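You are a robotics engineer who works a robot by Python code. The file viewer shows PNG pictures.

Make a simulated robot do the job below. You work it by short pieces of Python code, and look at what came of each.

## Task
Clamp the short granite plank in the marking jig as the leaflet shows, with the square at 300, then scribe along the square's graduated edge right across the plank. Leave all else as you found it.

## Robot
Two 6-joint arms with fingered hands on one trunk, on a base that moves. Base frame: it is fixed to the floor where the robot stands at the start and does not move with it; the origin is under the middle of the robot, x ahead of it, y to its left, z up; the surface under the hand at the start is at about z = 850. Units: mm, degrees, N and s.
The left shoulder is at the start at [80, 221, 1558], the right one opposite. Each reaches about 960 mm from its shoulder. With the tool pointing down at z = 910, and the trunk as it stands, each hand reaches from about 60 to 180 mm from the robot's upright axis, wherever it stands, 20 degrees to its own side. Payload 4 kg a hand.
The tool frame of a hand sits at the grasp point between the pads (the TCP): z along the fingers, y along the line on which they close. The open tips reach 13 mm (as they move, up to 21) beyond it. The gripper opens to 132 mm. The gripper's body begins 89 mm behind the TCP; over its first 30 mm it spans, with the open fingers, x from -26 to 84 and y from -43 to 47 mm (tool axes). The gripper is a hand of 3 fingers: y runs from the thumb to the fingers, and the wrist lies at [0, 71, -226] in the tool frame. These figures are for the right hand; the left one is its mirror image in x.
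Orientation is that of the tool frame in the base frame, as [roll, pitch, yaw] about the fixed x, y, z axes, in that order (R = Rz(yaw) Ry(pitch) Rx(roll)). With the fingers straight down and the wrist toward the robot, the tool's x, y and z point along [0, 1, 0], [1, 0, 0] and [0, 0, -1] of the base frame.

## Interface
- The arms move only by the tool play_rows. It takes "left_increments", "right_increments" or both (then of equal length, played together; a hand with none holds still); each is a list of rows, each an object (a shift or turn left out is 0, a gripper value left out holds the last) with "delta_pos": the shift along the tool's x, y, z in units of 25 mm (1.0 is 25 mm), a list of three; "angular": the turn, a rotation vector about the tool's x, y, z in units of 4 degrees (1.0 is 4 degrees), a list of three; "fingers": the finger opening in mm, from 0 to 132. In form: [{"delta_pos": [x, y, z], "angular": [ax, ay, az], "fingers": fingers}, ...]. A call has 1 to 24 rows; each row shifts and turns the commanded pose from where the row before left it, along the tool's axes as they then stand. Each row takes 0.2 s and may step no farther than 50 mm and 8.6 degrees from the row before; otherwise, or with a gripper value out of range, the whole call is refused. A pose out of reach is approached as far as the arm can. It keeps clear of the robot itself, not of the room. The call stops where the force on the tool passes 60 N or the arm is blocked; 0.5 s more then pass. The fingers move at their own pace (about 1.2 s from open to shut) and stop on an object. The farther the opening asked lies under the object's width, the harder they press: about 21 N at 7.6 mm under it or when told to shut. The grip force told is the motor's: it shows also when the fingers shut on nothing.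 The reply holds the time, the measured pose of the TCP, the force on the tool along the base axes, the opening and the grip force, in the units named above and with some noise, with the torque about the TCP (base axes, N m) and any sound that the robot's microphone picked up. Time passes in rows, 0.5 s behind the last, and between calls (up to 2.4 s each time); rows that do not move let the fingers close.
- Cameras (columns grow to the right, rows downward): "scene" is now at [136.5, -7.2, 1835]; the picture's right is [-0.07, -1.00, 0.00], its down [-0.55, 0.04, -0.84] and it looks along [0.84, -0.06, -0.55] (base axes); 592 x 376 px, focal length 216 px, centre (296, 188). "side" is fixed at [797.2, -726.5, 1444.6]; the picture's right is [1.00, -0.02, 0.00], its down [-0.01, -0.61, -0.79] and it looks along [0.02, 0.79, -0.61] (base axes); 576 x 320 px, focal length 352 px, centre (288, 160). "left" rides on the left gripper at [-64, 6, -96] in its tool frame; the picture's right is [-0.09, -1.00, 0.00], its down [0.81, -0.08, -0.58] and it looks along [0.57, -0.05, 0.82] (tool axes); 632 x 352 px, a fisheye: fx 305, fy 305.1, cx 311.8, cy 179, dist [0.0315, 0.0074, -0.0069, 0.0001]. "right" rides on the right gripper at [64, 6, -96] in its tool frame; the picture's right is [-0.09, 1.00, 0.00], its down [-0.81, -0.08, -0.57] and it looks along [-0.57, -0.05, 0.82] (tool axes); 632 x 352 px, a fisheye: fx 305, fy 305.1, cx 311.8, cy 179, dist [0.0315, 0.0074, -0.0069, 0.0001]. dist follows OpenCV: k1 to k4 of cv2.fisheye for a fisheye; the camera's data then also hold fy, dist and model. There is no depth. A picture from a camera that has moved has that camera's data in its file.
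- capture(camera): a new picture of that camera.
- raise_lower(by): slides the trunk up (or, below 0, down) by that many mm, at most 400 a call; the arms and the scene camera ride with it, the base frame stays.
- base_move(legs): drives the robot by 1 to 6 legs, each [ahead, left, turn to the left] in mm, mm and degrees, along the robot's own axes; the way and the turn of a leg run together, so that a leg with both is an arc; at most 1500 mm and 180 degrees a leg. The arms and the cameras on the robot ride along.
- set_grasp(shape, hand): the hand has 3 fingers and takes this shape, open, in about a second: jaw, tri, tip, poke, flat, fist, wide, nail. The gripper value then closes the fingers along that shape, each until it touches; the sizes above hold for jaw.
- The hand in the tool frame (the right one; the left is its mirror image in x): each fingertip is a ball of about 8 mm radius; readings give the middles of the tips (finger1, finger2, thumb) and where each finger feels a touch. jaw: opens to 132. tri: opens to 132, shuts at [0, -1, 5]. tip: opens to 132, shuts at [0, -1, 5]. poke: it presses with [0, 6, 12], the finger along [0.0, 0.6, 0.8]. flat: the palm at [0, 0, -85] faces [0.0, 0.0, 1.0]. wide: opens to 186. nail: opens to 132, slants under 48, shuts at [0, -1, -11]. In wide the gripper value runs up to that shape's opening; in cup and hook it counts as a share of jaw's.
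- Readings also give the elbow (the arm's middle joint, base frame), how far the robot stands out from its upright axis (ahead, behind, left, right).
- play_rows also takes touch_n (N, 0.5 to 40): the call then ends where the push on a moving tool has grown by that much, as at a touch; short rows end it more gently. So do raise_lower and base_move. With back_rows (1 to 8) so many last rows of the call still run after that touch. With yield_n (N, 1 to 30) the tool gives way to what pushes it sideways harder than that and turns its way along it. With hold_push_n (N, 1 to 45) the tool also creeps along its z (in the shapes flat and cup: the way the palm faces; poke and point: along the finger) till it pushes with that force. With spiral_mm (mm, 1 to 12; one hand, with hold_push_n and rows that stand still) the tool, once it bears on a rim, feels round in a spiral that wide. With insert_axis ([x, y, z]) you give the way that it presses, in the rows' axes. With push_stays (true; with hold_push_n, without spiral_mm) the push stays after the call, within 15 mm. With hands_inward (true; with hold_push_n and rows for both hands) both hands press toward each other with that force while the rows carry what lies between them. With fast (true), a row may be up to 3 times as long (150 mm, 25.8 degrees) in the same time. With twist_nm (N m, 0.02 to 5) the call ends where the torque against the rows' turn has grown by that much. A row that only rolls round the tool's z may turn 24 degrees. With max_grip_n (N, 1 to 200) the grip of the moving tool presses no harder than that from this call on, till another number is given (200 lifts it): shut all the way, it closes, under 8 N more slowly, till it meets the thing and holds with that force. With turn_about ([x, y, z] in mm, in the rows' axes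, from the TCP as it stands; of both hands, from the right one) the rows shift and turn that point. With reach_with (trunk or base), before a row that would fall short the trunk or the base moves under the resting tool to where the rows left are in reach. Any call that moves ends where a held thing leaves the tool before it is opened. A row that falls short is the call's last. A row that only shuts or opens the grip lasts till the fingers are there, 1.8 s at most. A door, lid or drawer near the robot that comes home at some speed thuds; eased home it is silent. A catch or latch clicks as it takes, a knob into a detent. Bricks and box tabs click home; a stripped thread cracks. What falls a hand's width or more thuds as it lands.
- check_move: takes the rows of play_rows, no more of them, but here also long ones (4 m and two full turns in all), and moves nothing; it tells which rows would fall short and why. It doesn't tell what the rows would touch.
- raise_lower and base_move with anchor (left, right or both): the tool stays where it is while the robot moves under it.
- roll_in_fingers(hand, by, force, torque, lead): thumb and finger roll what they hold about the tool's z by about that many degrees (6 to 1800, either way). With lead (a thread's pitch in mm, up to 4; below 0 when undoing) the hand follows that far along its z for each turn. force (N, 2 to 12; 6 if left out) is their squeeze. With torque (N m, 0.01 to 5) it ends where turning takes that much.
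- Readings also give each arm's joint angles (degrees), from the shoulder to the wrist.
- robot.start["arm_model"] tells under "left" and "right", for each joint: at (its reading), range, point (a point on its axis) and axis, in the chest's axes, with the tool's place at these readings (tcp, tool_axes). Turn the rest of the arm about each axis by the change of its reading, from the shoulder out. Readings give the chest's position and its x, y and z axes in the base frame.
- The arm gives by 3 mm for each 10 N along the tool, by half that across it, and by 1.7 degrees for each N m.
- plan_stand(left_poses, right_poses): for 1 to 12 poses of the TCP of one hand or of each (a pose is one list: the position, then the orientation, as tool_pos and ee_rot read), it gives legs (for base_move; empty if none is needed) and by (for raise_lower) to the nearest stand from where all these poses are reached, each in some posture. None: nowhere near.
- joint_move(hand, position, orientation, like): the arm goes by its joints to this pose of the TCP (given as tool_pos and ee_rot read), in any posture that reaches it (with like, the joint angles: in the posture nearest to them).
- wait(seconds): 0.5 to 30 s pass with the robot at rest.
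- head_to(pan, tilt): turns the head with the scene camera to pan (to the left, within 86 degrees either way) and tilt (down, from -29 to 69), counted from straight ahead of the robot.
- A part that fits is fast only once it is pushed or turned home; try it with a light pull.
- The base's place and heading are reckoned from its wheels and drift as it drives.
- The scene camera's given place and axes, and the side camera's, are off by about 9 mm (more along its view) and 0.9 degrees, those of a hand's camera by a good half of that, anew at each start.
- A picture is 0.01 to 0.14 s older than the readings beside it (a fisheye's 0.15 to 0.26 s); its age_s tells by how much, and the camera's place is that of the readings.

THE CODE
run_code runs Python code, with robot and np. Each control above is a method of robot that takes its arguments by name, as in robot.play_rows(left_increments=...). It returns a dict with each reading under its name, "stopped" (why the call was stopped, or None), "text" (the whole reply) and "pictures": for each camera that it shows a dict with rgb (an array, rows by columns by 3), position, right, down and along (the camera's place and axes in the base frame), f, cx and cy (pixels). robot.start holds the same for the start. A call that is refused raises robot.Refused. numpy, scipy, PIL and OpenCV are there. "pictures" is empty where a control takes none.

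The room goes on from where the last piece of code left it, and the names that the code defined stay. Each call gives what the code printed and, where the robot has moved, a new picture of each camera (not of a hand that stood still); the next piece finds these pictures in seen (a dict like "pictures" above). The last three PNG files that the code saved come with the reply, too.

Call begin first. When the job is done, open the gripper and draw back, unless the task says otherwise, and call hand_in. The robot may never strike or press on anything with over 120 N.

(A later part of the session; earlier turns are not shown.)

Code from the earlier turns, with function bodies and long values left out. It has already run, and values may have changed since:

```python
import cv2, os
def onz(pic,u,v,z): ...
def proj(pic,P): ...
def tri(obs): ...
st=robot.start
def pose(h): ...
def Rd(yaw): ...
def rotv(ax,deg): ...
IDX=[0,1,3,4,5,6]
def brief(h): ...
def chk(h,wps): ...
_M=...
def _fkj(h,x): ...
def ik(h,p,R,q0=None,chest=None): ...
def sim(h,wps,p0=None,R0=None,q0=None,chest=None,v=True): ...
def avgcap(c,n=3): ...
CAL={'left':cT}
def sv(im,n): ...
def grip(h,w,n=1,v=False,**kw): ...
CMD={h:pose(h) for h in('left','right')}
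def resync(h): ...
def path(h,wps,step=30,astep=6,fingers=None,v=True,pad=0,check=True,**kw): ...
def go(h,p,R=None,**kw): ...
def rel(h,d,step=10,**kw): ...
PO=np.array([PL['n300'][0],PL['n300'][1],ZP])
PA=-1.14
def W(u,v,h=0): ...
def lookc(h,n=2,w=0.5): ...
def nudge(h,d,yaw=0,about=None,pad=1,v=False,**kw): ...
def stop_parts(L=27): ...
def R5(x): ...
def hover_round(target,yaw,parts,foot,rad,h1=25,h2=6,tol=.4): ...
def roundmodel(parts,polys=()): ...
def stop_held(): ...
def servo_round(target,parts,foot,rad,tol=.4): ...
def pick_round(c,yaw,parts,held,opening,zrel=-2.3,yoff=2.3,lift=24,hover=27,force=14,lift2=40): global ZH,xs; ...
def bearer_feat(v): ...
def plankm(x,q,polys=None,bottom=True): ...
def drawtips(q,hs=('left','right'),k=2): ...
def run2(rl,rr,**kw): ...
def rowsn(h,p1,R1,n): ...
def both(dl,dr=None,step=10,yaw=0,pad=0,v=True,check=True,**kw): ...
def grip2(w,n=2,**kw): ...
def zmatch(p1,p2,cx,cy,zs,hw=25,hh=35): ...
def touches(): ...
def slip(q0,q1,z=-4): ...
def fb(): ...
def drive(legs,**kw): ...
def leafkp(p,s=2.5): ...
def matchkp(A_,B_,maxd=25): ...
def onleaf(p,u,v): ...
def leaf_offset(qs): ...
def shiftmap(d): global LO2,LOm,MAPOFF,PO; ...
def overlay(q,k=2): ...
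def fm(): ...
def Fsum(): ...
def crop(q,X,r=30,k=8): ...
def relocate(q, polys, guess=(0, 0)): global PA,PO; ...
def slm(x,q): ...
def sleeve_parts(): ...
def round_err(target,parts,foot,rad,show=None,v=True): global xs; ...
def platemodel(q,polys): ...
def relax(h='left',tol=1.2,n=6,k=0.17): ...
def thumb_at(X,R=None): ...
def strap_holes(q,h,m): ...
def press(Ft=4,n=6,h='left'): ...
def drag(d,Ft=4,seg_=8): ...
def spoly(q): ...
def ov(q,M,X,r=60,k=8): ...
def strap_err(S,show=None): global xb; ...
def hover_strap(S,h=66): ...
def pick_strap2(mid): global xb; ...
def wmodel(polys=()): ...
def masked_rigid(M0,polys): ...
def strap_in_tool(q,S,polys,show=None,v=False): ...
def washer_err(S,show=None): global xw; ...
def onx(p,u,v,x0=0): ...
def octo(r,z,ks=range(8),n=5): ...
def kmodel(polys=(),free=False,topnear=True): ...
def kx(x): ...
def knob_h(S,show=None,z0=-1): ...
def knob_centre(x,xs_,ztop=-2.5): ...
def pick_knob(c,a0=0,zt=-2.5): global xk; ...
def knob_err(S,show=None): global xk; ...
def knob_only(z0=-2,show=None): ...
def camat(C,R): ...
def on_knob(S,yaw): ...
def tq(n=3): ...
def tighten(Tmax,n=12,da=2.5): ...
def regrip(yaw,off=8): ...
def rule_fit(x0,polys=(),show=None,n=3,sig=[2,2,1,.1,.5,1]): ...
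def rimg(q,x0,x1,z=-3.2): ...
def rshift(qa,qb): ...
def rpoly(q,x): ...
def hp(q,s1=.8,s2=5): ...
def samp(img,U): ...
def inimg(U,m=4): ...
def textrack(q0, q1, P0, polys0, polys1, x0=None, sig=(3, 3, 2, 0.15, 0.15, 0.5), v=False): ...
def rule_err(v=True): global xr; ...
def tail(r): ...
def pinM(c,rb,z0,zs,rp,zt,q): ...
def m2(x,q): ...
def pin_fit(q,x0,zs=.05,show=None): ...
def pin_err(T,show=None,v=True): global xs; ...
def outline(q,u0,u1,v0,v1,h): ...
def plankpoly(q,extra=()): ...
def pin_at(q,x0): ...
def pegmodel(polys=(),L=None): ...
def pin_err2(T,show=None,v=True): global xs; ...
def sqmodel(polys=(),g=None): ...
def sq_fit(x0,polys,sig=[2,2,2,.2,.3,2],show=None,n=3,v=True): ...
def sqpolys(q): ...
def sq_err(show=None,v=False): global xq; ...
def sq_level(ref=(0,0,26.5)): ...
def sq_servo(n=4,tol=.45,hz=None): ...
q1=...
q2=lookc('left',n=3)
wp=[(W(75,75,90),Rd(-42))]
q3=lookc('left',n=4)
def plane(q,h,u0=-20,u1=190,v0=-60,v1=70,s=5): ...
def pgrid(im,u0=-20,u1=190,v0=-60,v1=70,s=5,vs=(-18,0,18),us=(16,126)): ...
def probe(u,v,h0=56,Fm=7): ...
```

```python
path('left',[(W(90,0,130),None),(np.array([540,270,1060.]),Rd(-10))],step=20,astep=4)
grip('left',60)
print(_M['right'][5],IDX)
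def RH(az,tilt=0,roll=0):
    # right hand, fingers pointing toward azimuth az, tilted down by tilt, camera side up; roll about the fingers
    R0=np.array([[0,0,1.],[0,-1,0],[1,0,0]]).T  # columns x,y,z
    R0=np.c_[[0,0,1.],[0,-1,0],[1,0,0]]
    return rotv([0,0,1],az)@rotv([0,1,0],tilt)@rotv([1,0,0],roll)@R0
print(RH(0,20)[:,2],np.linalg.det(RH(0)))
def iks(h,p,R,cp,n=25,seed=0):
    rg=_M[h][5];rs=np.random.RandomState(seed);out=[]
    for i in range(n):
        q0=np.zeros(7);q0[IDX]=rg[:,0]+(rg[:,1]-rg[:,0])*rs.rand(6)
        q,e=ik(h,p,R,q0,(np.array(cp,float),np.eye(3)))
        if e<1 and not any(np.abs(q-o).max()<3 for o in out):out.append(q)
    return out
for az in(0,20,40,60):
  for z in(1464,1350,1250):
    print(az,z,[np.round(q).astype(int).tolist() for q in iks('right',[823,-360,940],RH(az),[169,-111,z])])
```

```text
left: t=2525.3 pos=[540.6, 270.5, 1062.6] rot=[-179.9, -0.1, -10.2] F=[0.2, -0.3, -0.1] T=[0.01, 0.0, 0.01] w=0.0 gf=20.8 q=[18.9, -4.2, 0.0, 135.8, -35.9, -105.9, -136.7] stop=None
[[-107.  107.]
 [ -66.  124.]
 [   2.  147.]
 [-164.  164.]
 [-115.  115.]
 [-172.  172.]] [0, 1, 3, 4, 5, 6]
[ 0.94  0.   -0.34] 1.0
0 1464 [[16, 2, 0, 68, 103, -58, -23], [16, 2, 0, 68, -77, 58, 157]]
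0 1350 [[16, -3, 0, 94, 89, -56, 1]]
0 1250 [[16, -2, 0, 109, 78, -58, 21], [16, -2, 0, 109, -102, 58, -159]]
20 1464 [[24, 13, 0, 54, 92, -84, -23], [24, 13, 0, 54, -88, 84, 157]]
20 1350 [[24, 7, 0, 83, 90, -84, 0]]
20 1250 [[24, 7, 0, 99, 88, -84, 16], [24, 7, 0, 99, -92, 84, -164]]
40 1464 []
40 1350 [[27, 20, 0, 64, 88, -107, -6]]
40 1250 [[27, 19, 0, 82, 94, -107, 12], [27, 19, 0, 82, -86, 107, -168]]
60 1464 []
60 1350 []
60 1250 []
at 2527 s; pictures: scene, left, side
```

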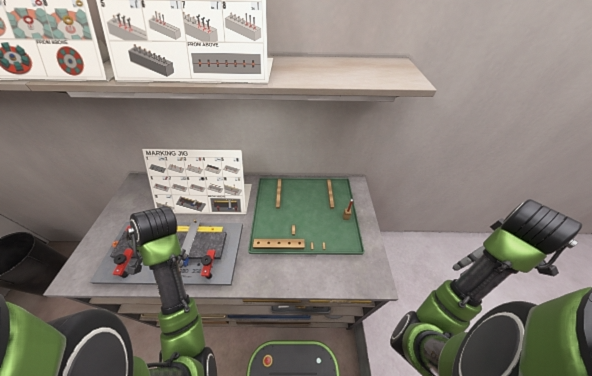

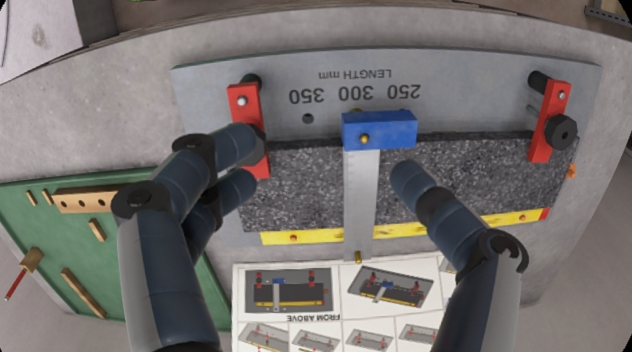

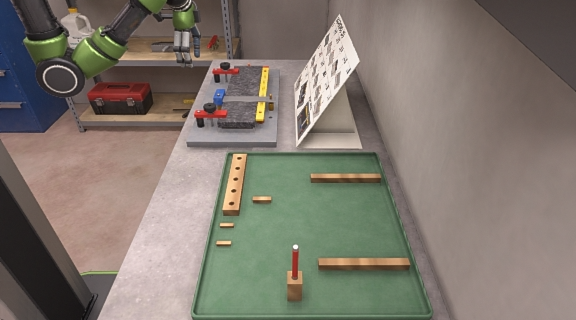

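```python
def fk(h,q,cp=None):
    pp,RR,J=_fkj(h,np.array(q,float)[IDX])
    ca=np.array(st['chest axes']).T if cp is None else np.eye(3);cp=np.array(st['chest position']) if cp is None else np.array(cp,float)
    return cp+ca@(pp+np.array([4,0,-2.5])),ca@RR
resync('right')
q0=np.array(st['right_joint angles']);print(fk('right',q0)[0],pose('right')[0])
pT=np.array([720,-360,1040.]);RT=RH(0,15)
qT,e=ik('right',pT,RT,[16,2,0,68,103,-58,-23]);print(qT,e)
wps=[]
for t in np.linspace(0,1,9)[1:]:
    q=q0+(qT-q0)*t;p,R=fk('right',q);wps.append((p,R));print(np.round(p),np.round(R[:,2],2),np.round(R[:,0],2),np.round(p+R@[0,71,-226]))
print(sim('right',wps))
print(chk('right',wps))
```

```text
[ 497.27 -609.66 1155.37] [ 497.5 -609.8 1155.3]
[ 20.46 -16.5    0.   113.64  73.5  -64.29  23.69] 0.0013838941578025552
[ 571. -561. 1131.] [ 0.29  0.2  -0.94] [-0.9  -0.28 -0.33] [ 483. -539. 1350.]
[ 632. -503. 1124.] [ 0.52  0.41 -0.75] [-0.82 -0.02 -0.57] [ 498. -531. 1317.]
[ 678. -449. 1132.] [ 0.69  0.55 -0.47] [-0.7   0.34 -0.63] [ 510. -520. 1283.]
[ 710. -411. 1145.] [ 0.81  0.56 -0.17] [-0.57  0.7  -0.43] [ 518. -506. 1247.]
[ 729. -392. 1150.] [0.9  0.43 0.05] [-0.43  0.9  -0.03] [ 521. -489. 1210.]
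[ 738. -385. 1135.] [0.97 0.23 0.11] [-0.25  0.85  0.47] [ 520. -471. 1172.]
[ 736. -379. 1096.] [ 1.    0.05 -0.01] [-0.01  0.51  0.86] [ 514. -451. 1135.]
[ 720. -360. 1040.] [ 0.97 -0.   -0.26] [0.26 0.   0.97] [ 502. -431. 1098.]
[ 570.7  -560.75 1131.22] err 0.0 [  40.62    6.78    0.    137.05   -3.41 -105.43 -144.57]
[ 632.34 -502.91 1124.38] err 0.0 [  37.74    3.45    0.    133.71    7.57  -99.55 -120.53]
[ 678.47 -449.32 1132.23] err 0.0 [ 34.86   0.13   0.   130.36  18.56 -93.67 -96.49]
[ 709.64 -411.12 1145.27] err 0.0 [ 31.98  -3.2    0.   127.02  29.55 -87.8  -72.45]
[ 728.71 -391.86 1150.02] err 0.0 [ 29.1   -6.52   0.   123.67  40.54 -81.92 -48.42]
[ 737.69 -385.46 1134.8 ] err 0.0 [ 26.22  -9.85   0.   120.33  51.53 -76.04 -24.38]
[ 735.74 -379.1  1095.77] err 0.0 [ 23.34 -13.17   0.   116.98  62.51 -70.17  -0.34]
[ 720.02 -360.02 1040.  ] err 0.0 [ 20.46 -16.5    0.   113.64  73.5  -64.29  23.7 ]
(np.float64(0.03886777428293387), array([ 20.46, -16.5 ,   0.  , 113.64,  73.5 , -64.29,  23.7 ]))
every row is in reach
right fingertips at the last pose, as now bent (base frame): [[729.0, -433.0, 1050.0], [723.0, -433.0, 1027.0], [725.0, -288.0, 1039.0]]
at 2527 s; pictures: scene, side
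```

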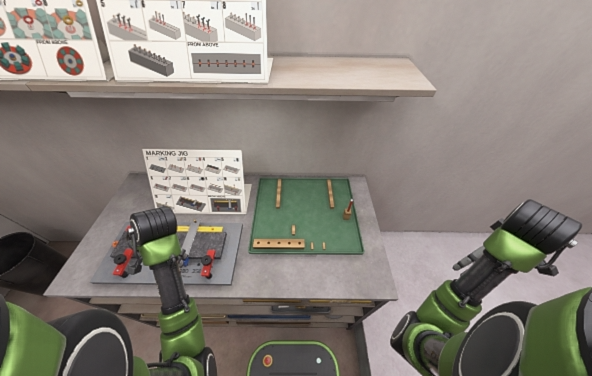

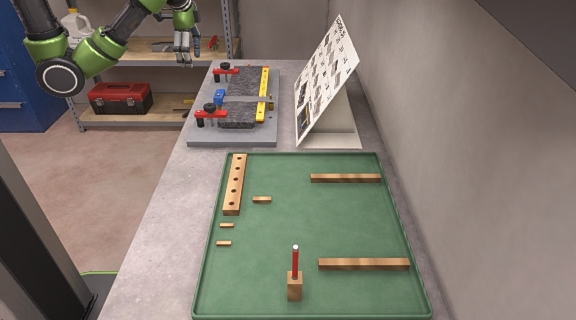

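```python
path('right',wps,step=25,astep=6)
print(CAL.keys(), CAL['right'] if 'right' in CAL else None, CAL['left'])
r1=lookc('right',n=3)
sv(cv2.resize(r1['rgb'],None,fx=2.5,fy=2.5,interpolation=cv2.INTER_CUBIC),'a.png')
```

```text
right: t=2536.5 pos=[722.1, -360.2, 1041.2] rot=[-179.9, -75.1, 0.0] F=[0.4, -0.2, 0.8] T=[0.0, -0.04, -0.03] w=127.6 gf=0.0 q=[20.7, -16.3, 0.0, 113.3, 73.9, -64.5, 23.2] stop=None
dict_keys(['left', 'right']) [ -3.5    2.42 -13.    -0.24   0.36   0.06] [ -5.59  -2.46 -13.43   0.     0.09   0.17]
at 2537 s; pictures: scene, right, side, a.png
```

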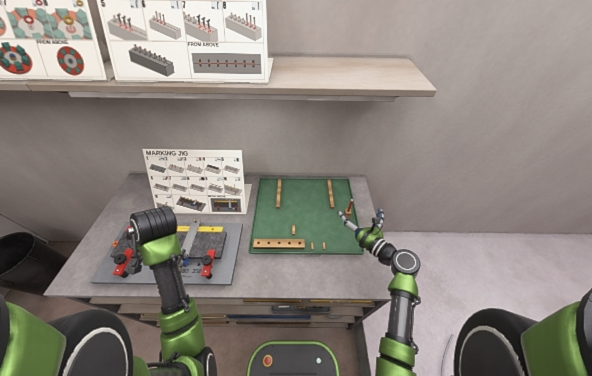

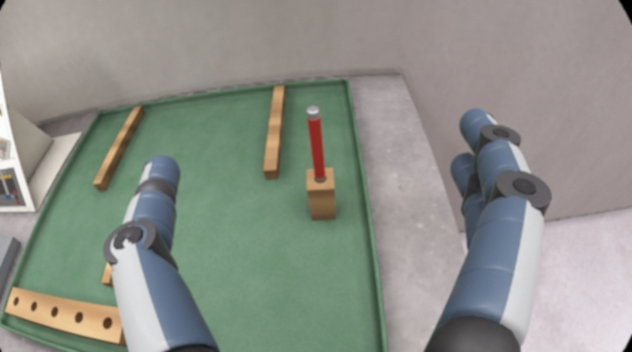

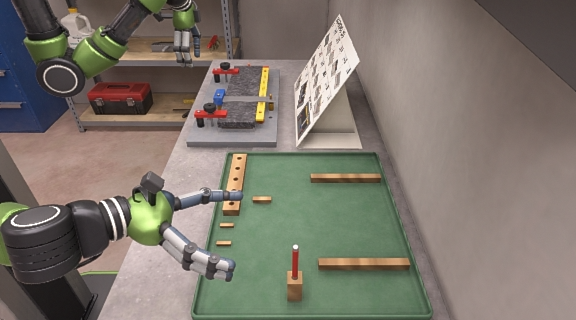

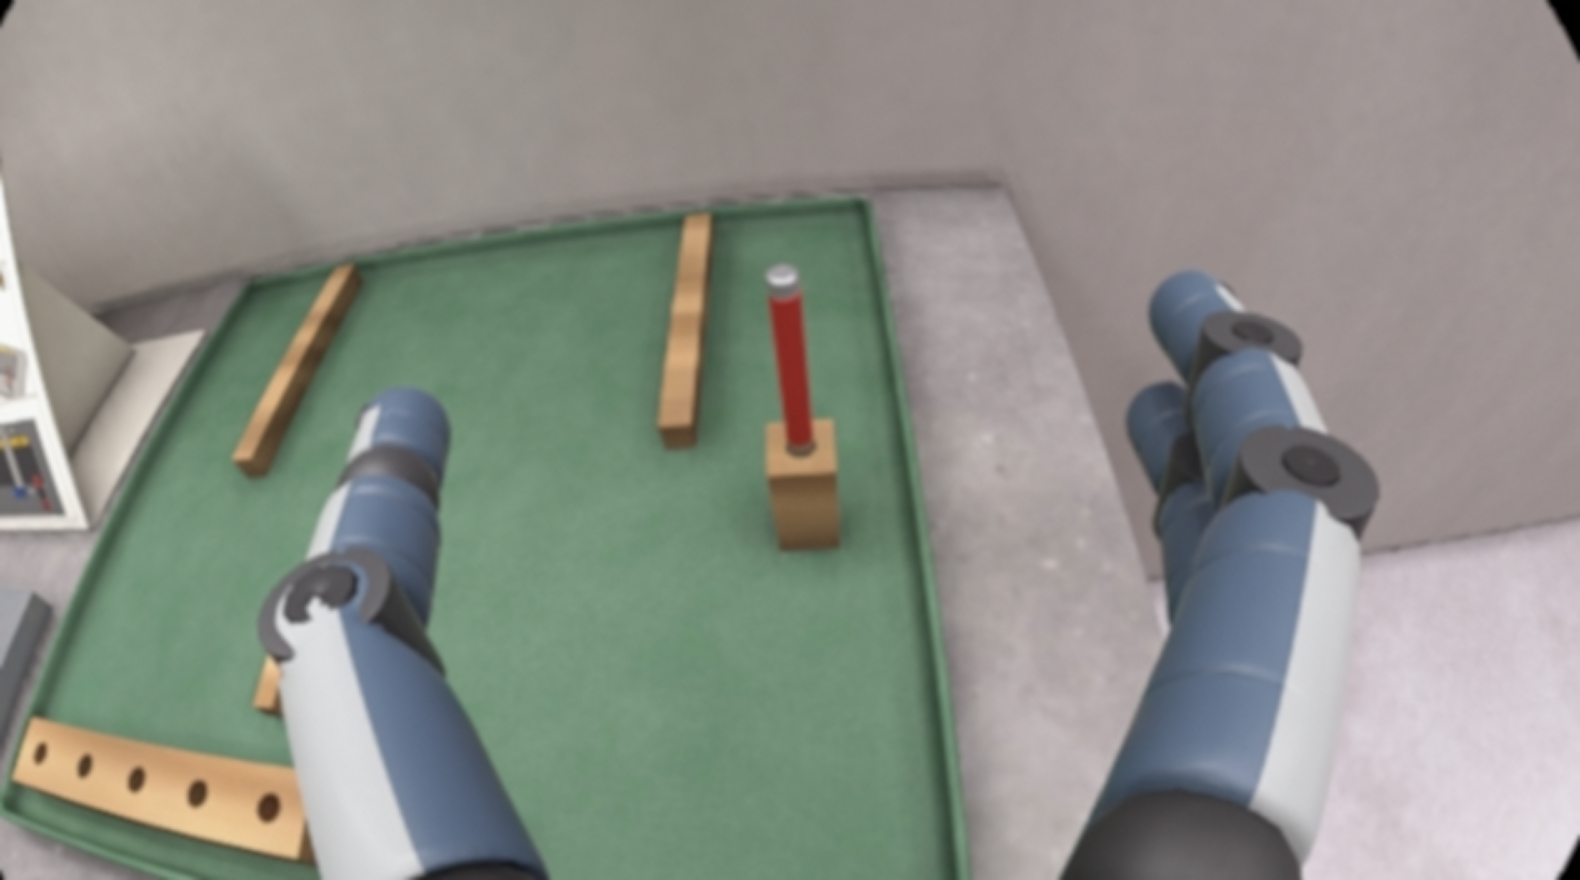

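```python
grip('right',70)
print(onz(r1,800/2.5,447/2.5,908),onz(r1,783/2.5,274/2.5,989))
go('right',[760,-345,975],RH(0,6),step=15,astep=3,pad=1)
r2=lookc('right',n=3)
sv(cv2.resize(r2['rgb'],None,fx=2.5,fy=2.5,interpolation=cv2.INTER_CUBIC),'a.png')
```

```text
[ 824.27 -356.99  908.  ] [ 828.15 -357.07  989.  ]
right: t=2540.5 pos=[761.4, -345.7, 975.9] rot=[178.6, -83.9, 1.6] F=[-0.3, 0.3, 0.7] T=[0.03, -0.02, 0.01] w=70.3 gf=0.0 q=[15.8, -10.4, 0.0, 91.6, 90.2, -56.3, -3.6] stop=None
at 2541 s; pictures: scene, right, side, a.png
```

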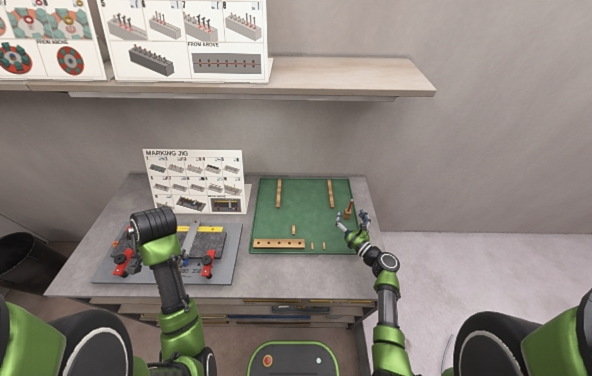

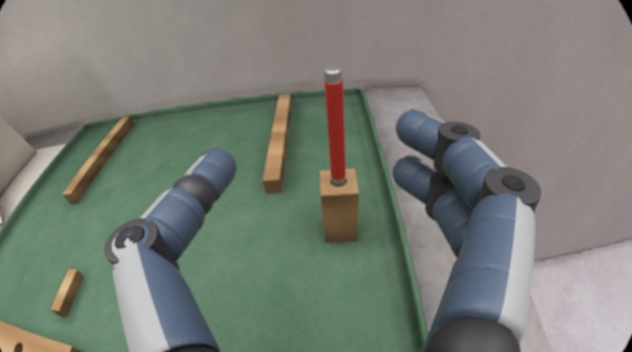

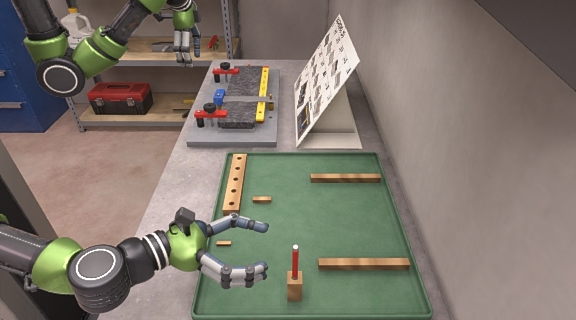

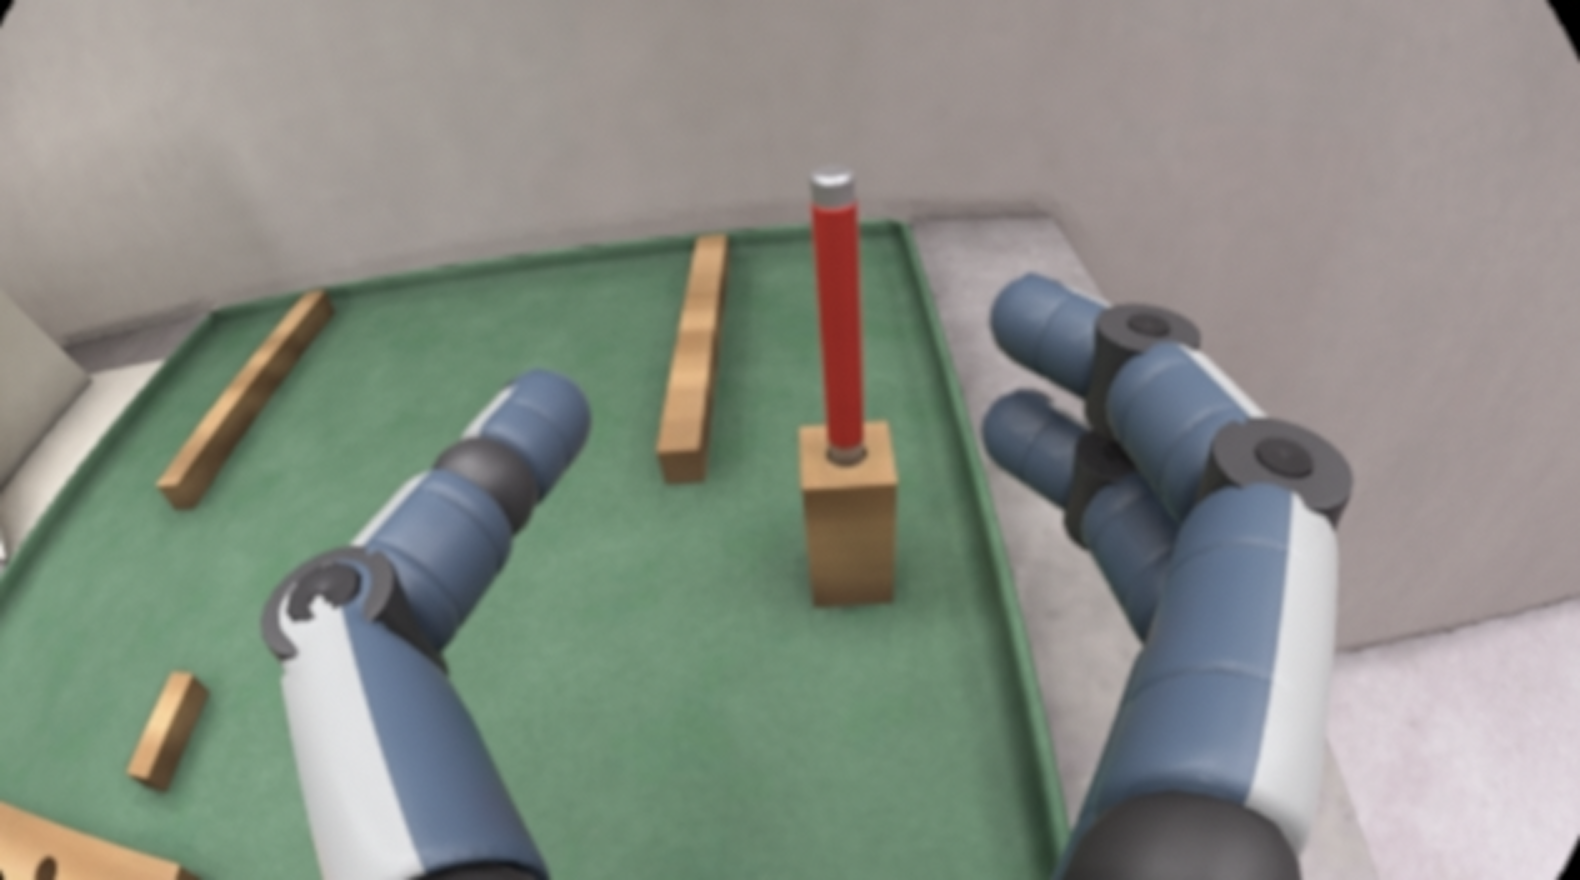

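```python
go('right',[765,-385,975],RH(18,6),step=15,astep=3,pad=1)
r3=lookc('right',n=3)
go('right',[765,-335,970],RH(-15,6),step=15,astep=3,pad=1)
r4=lookc('right',n=3)
def gcrop(q,X,r=40,k=6):
    u,v=np.round(proj(q,X)).astype(int);im=cv2.getRectSubPix(q['rgb'],(2*r+1,2*r+1),(float(u),float(v)));im=cv2.resize(im,None,fx=k,fy=k,interpolation=cv2.INTER_CUBIC).copy()
    for d in range(-r,r+1):
        if (u+d)%10==0:x=int((d+r+.5)*k);cv2.line(im,(x,0),(x,8),(255,255,0),1);cv2.putText(im,str(u+d),(x-12,20),0,.38,(255,255,0),1,cv2.LINE_AA)
        if (v+d)%10==0:y=int((d+r+.5)*k);cv2.line(im,(0,y),(8,y),(255,255,0),1);cv2.putText(im,str(v+d),(10,y+4),0,.38,(255,255,0),1,cv2.LINE_AA)
    return im
sv(np.vstack([np.hstack([gcrop(q,np.array([824,-357,z])) for q in(r1,r2,r3,r4)]) for z in(985,900)]),'a.png')
```

```text
right: t=2542.7 pos=[763.6, -386.1, 973.8] rot=[179.5, -84.1, 18.5] F=[0.5, 0.4, 0.4] T=[0.01, 0.0, 0.01] w=70.3 gf=0.0 q=[29.8, 1.1, 0.0, 79.7, 85.7, -87.7, -5.2] stop=None
right: t=2546.0 pos=[764.9, -336.7, 968.7] rot=[176.4, -83.8, -11.5] F=[-0.5, -0.4, -0.6] T=[0.02, -0.03, -0.03] w=70.3 gf=0.1 q=[2.5, -12.9, 0.0, 92.9, 98.7, -28.3, -8.8] stop=None
at 2546 s; pictures: scene, right, side, a.png
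```

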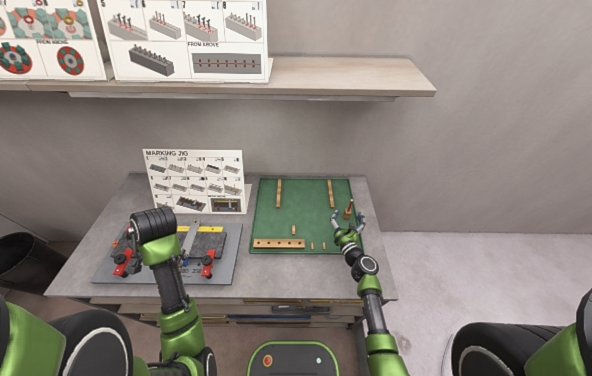

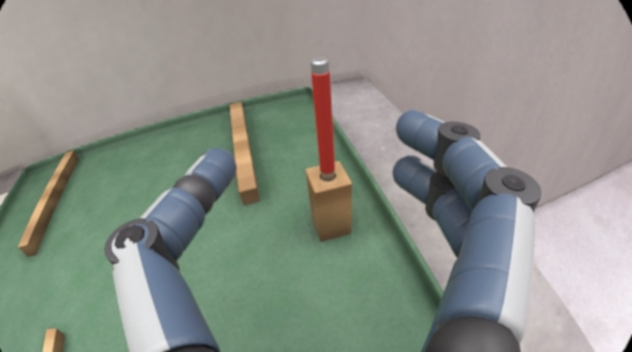

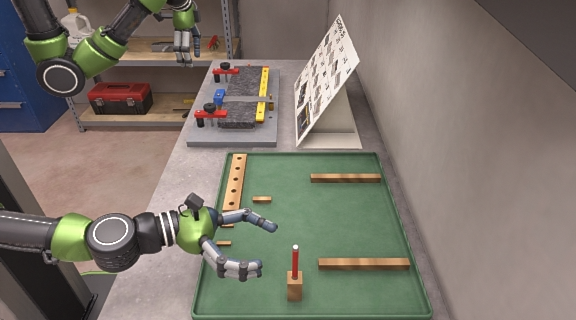

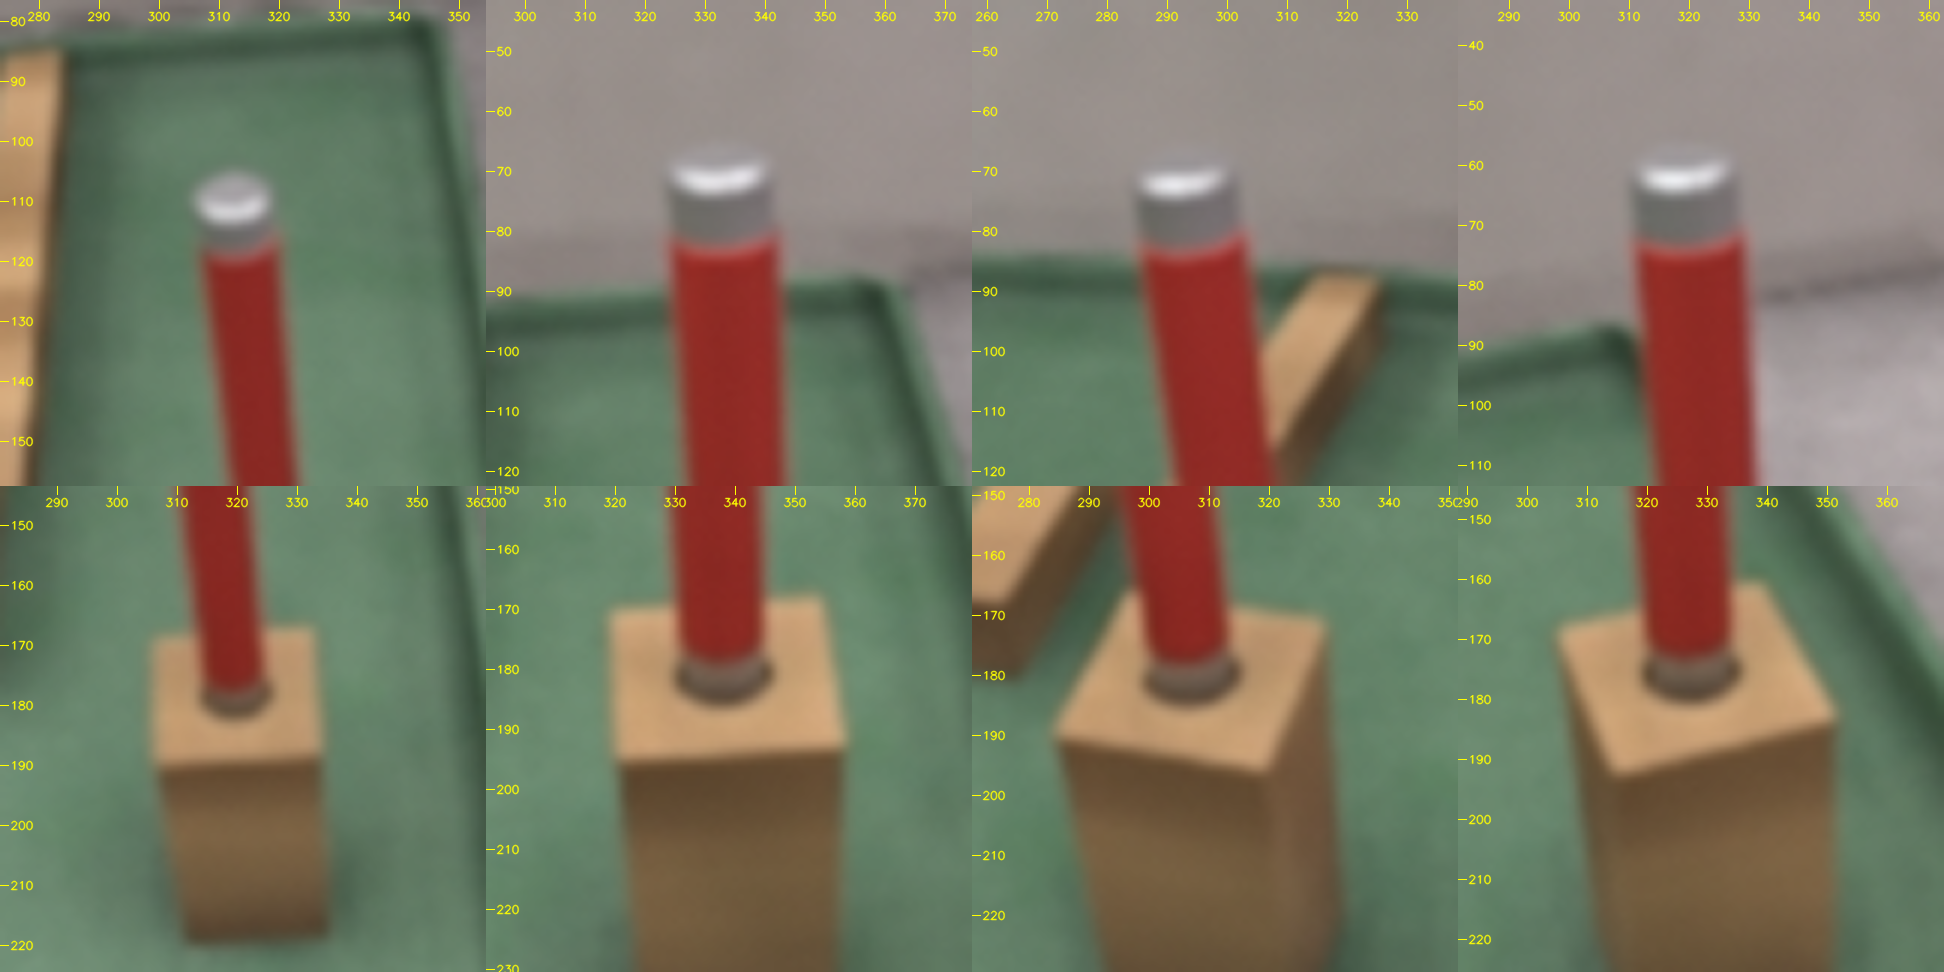

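```python
Q=(r1,r2,r3,r4)
pts=dict(cap=[(312.5,109.3),(332.2,69.8),(293,70.7),(319,60.3)],
FL=[(305.8,168.8),(319,170),(296.5,166),(305,168.3)],FR=[(332.8,166.8),(354.5,167.8),(330,171),(339.3,160.5)],
NR=[(334.8,188.3),(358.8,193),(319.7,196),(352,183.3)],NL=[(306.5,190.2),(320.5,195.3),(284.3,190),(314.3,192.7)],
hole=[(319.7,177.7),(338.1,180.5),(307,180),(327.6,175.4)])
HX={}
for n,l in pts.items():
    X,e=tri([(q,u,v) for q,(u,v) in zip(Q,l)]);HX[n]=X;print(n,X,[x.tolist() for x in e])
print(np.mean([HX[n] for n in('FL','FR','NR','NL')],0))
print(onz(r2,324.5,241.5,856.5),onz(r2,357,240,856.5))
print(r2['tR'].T@(r2['position']-r2['tp']))
sv(drawtips(r4,hs=('right',),k=3),'a.png')
```

```text
cap [ 822.13 -356.11  993.47] [[-0.8, 0.5], [-0.7, -0.0], [1.0, -1.0], [1.0, 0.4]]
FL [ 835.39 -343.17  911.05] [[-0.4, 0.4], [-0.4, -0.1], [0.6, -0.4], [0.5, 0.0]]
FR [ 835.71 -369.65  910.32] [[-0.7, 0.7], [-0.5, -0.1], [1.0, -0.6], [0.7, -0.2]]
NR [ 809.   -369.44  910.18] [[-1.0, 0.6], [-0.6, -0.2], [1.1, -0.6], [1.1, 0.1]]
NL [ 809.65 -343.06  909.92] [[-0.8, 0.4], [-0.8, -0.1], [0.9, -0.5], [1.2, 0.1]]
hole [ 822.17 -356.18  911.02] [[-0.6, 0.8], [-0.7, -0.1], [1.0, -0.8], [0.8, -0.2]]
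[ 822.44 -356.33  910.37]
[ 810.01 -343.29  856.5 ] [ 809.1  -369.64  856.5 ]
[  69.8     3.02 -108.02]
at 2546 s; pictures: a.png
```

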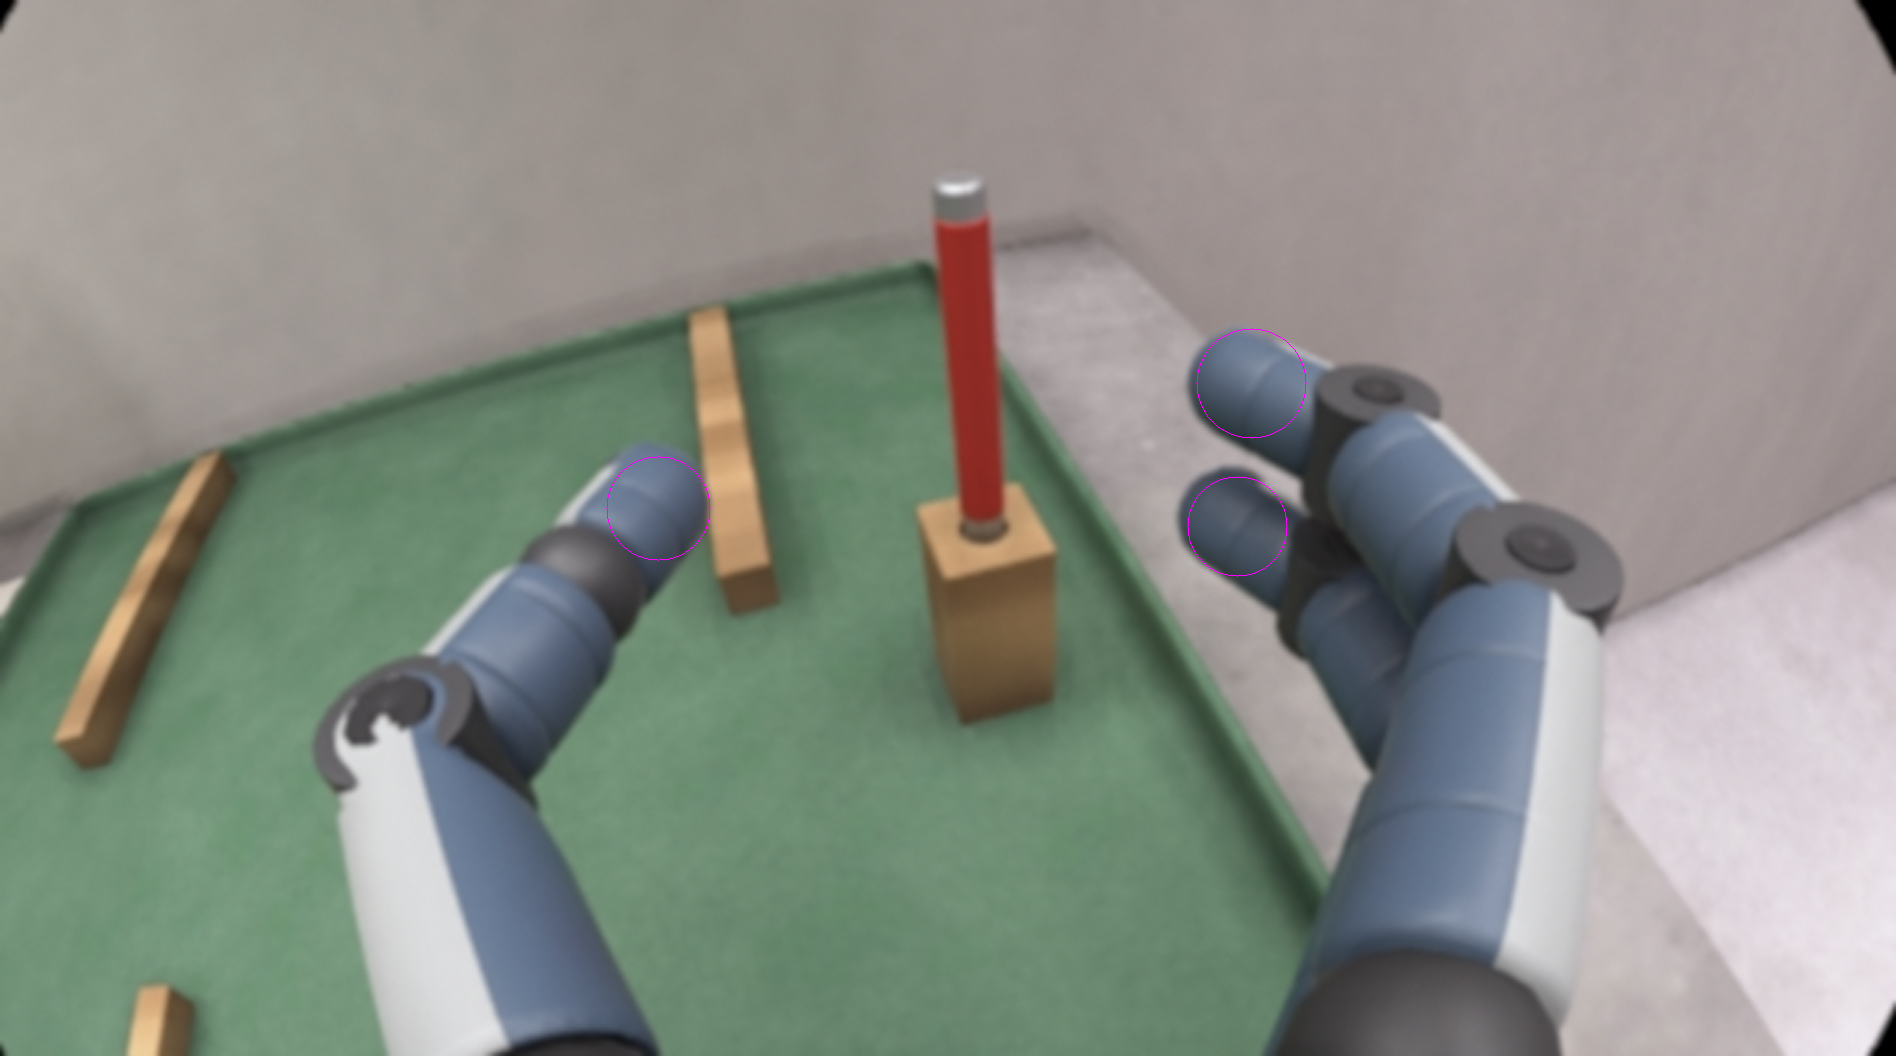

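```python
SC=np.array([822.3,-356.2,910.4])
Rg=RH(0,3)
go('right',[770,-356.2,960],Rg,step=12,astep=3,v=False)
grip('right',44)
go('right',[780,-356.2,940],Rg,step=5,touch_n=5,pad=1)
r5=lookc('right',n=3)
s=avgcap('side',3)
sv(cv2.resize(s['rgb'][170:320,20:330],None,fx=5,fy=5,interpolation=cv2.INTER_CUBIC),'b.png')
im=drawtips(r5,hs=('right',),k=3)
for z in np.arange(910,995,5):
    u,v=proj(r5,[SC[0],SC[1],z]);cv2.circle(im,(int((u+.5)*3),int((v+.5)*3)),2,(0,255,0),-1)
sv(im,'a.png')
```

```text
right: t=2551.1 pos=[781.0, -356.3, 940.4] rot=[-176.6, -86.9, -3.6] F=[0.2, -0.8, -0.3] T=[0.01, -0.01, -0.01] w=44.0 gf=0.1 q=[16.5, -5.1, 0.0, 78.3, 98.2, -57.5, -16.5] stop=None
at 2552 s; pictures: scene, right, side, b.png, a.png
```

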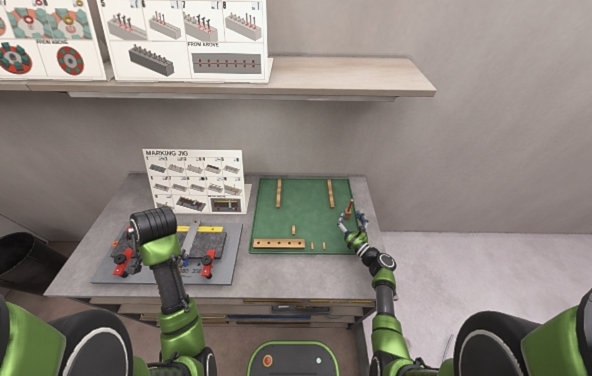

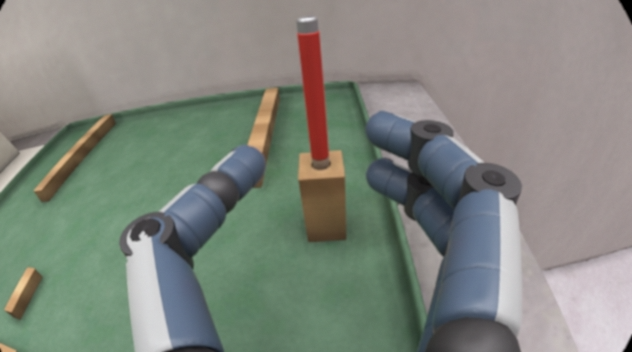

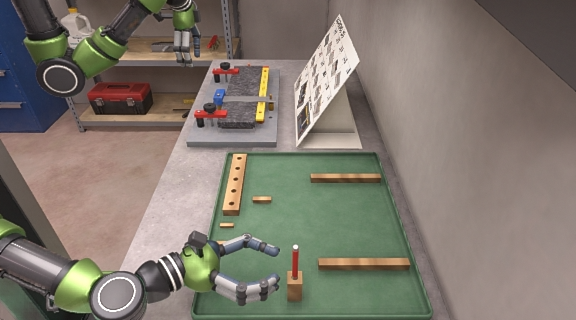

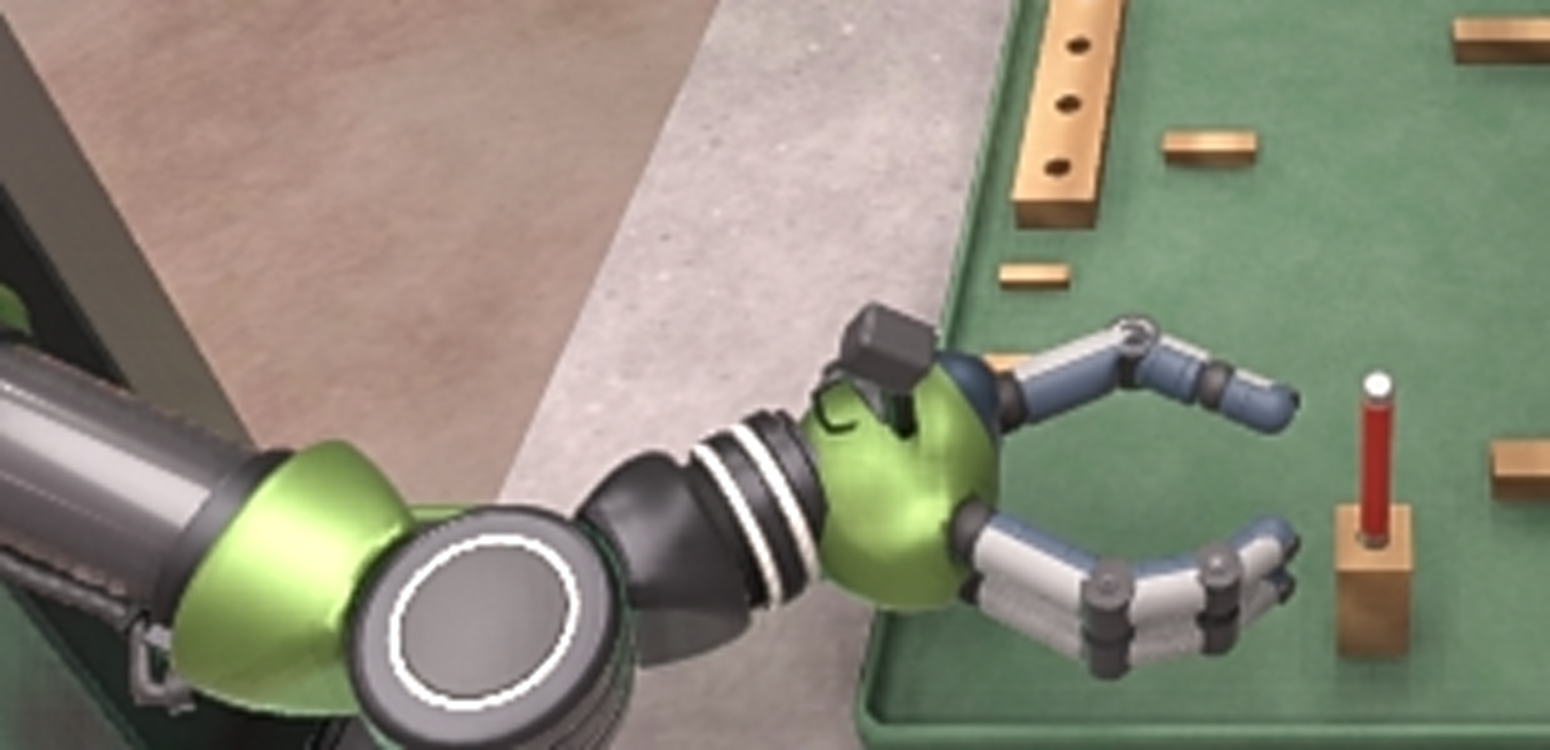

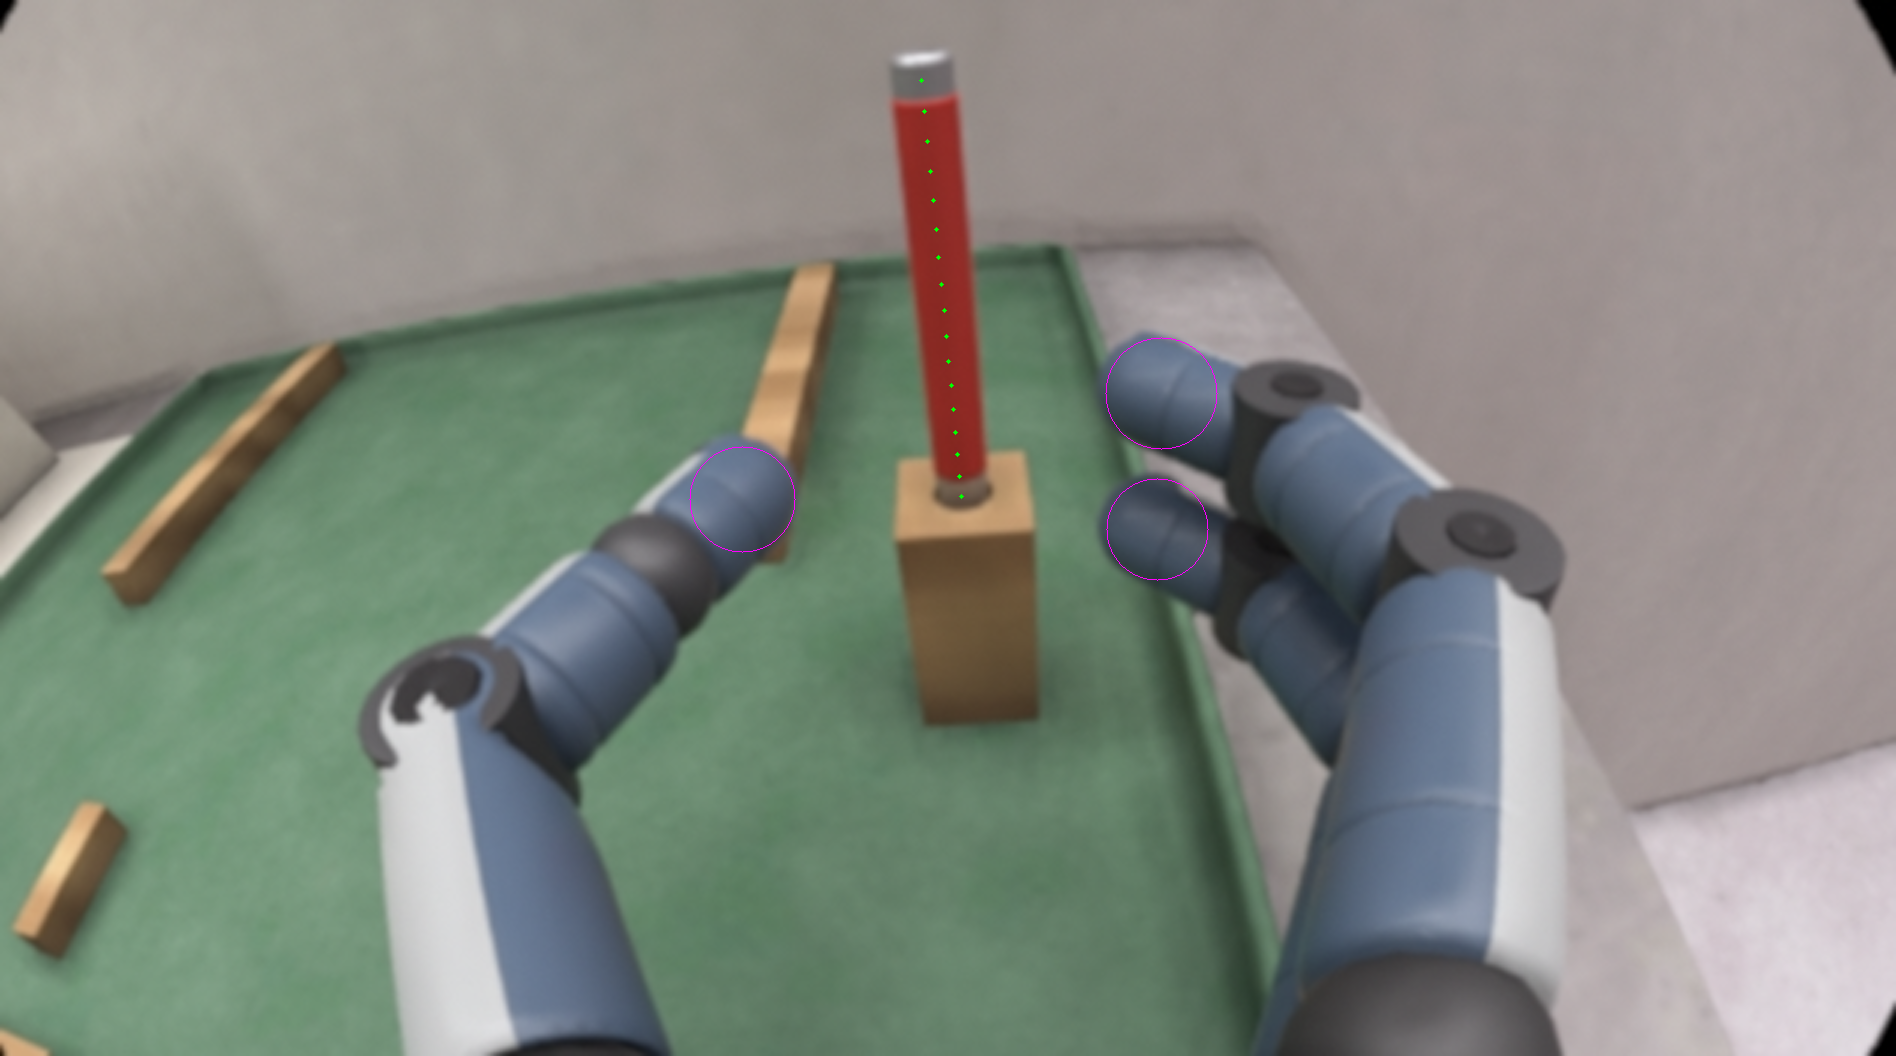

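```python
go('right',[817.8,-356.2,937],Rg,step=4,touch_n=4,pad=1)
grip('right',24,n=2)
r6=lookc('right',n=3)
s=avgcap('side',4)
sv(cv2.resize(s['rgb'][220:320,220:340],None,fx=10,fy=10,interpolation=cv2.INTER_CUBIC),'b.png')
im=drawtips(r6,hs=('right',),k=3)
for z in np.arange(910,995,5):
    u,v=proj(r6,[SC[0],SC[1],z]);cv2.circle(im,(int((u+.5)*3),int((v+.5)*3)),2,(0,255,0),-1)
sv(im,'a.png');print(brief('right'),st['right_fingertips'])
p,R=pose('right');print(R.T@(np.r_[SC[:2],p[2]]-p))
```

```text
right: t=2554.0 pos=[815.8, -356.2, 937.6] rot=[-179.2, -86.8, -0.9] F=[0.4, 0.3, -0.8] T=[-0.03, -0.01, 0.05] w=44.0 gf=0.2 q=[14.9, 0.7, 0.0, 71.5, 99.4, -56.1, -17.9] stop=None
right: t=2555.9 pos=[815.8, -356.2, 937.6] rot=[179.0, -86.8, 0.9] F=[-0.2, 0.8, 0.3] T=[0.0, 0.0, 0.0] w=24.3 gf=0.0 q=[14.9, 0.7, 0.0, 71.5, 99.4, -56.1, -17.8] stop=None [[12.6, 20.5, 4.5], [-12.3, 19.9, 5.2], [0.5, -21.0, 4.2]]
[ 0.36 -0.01  6.49]
at 2556 s; pictures: scene, right, side, b.png, a.png
```

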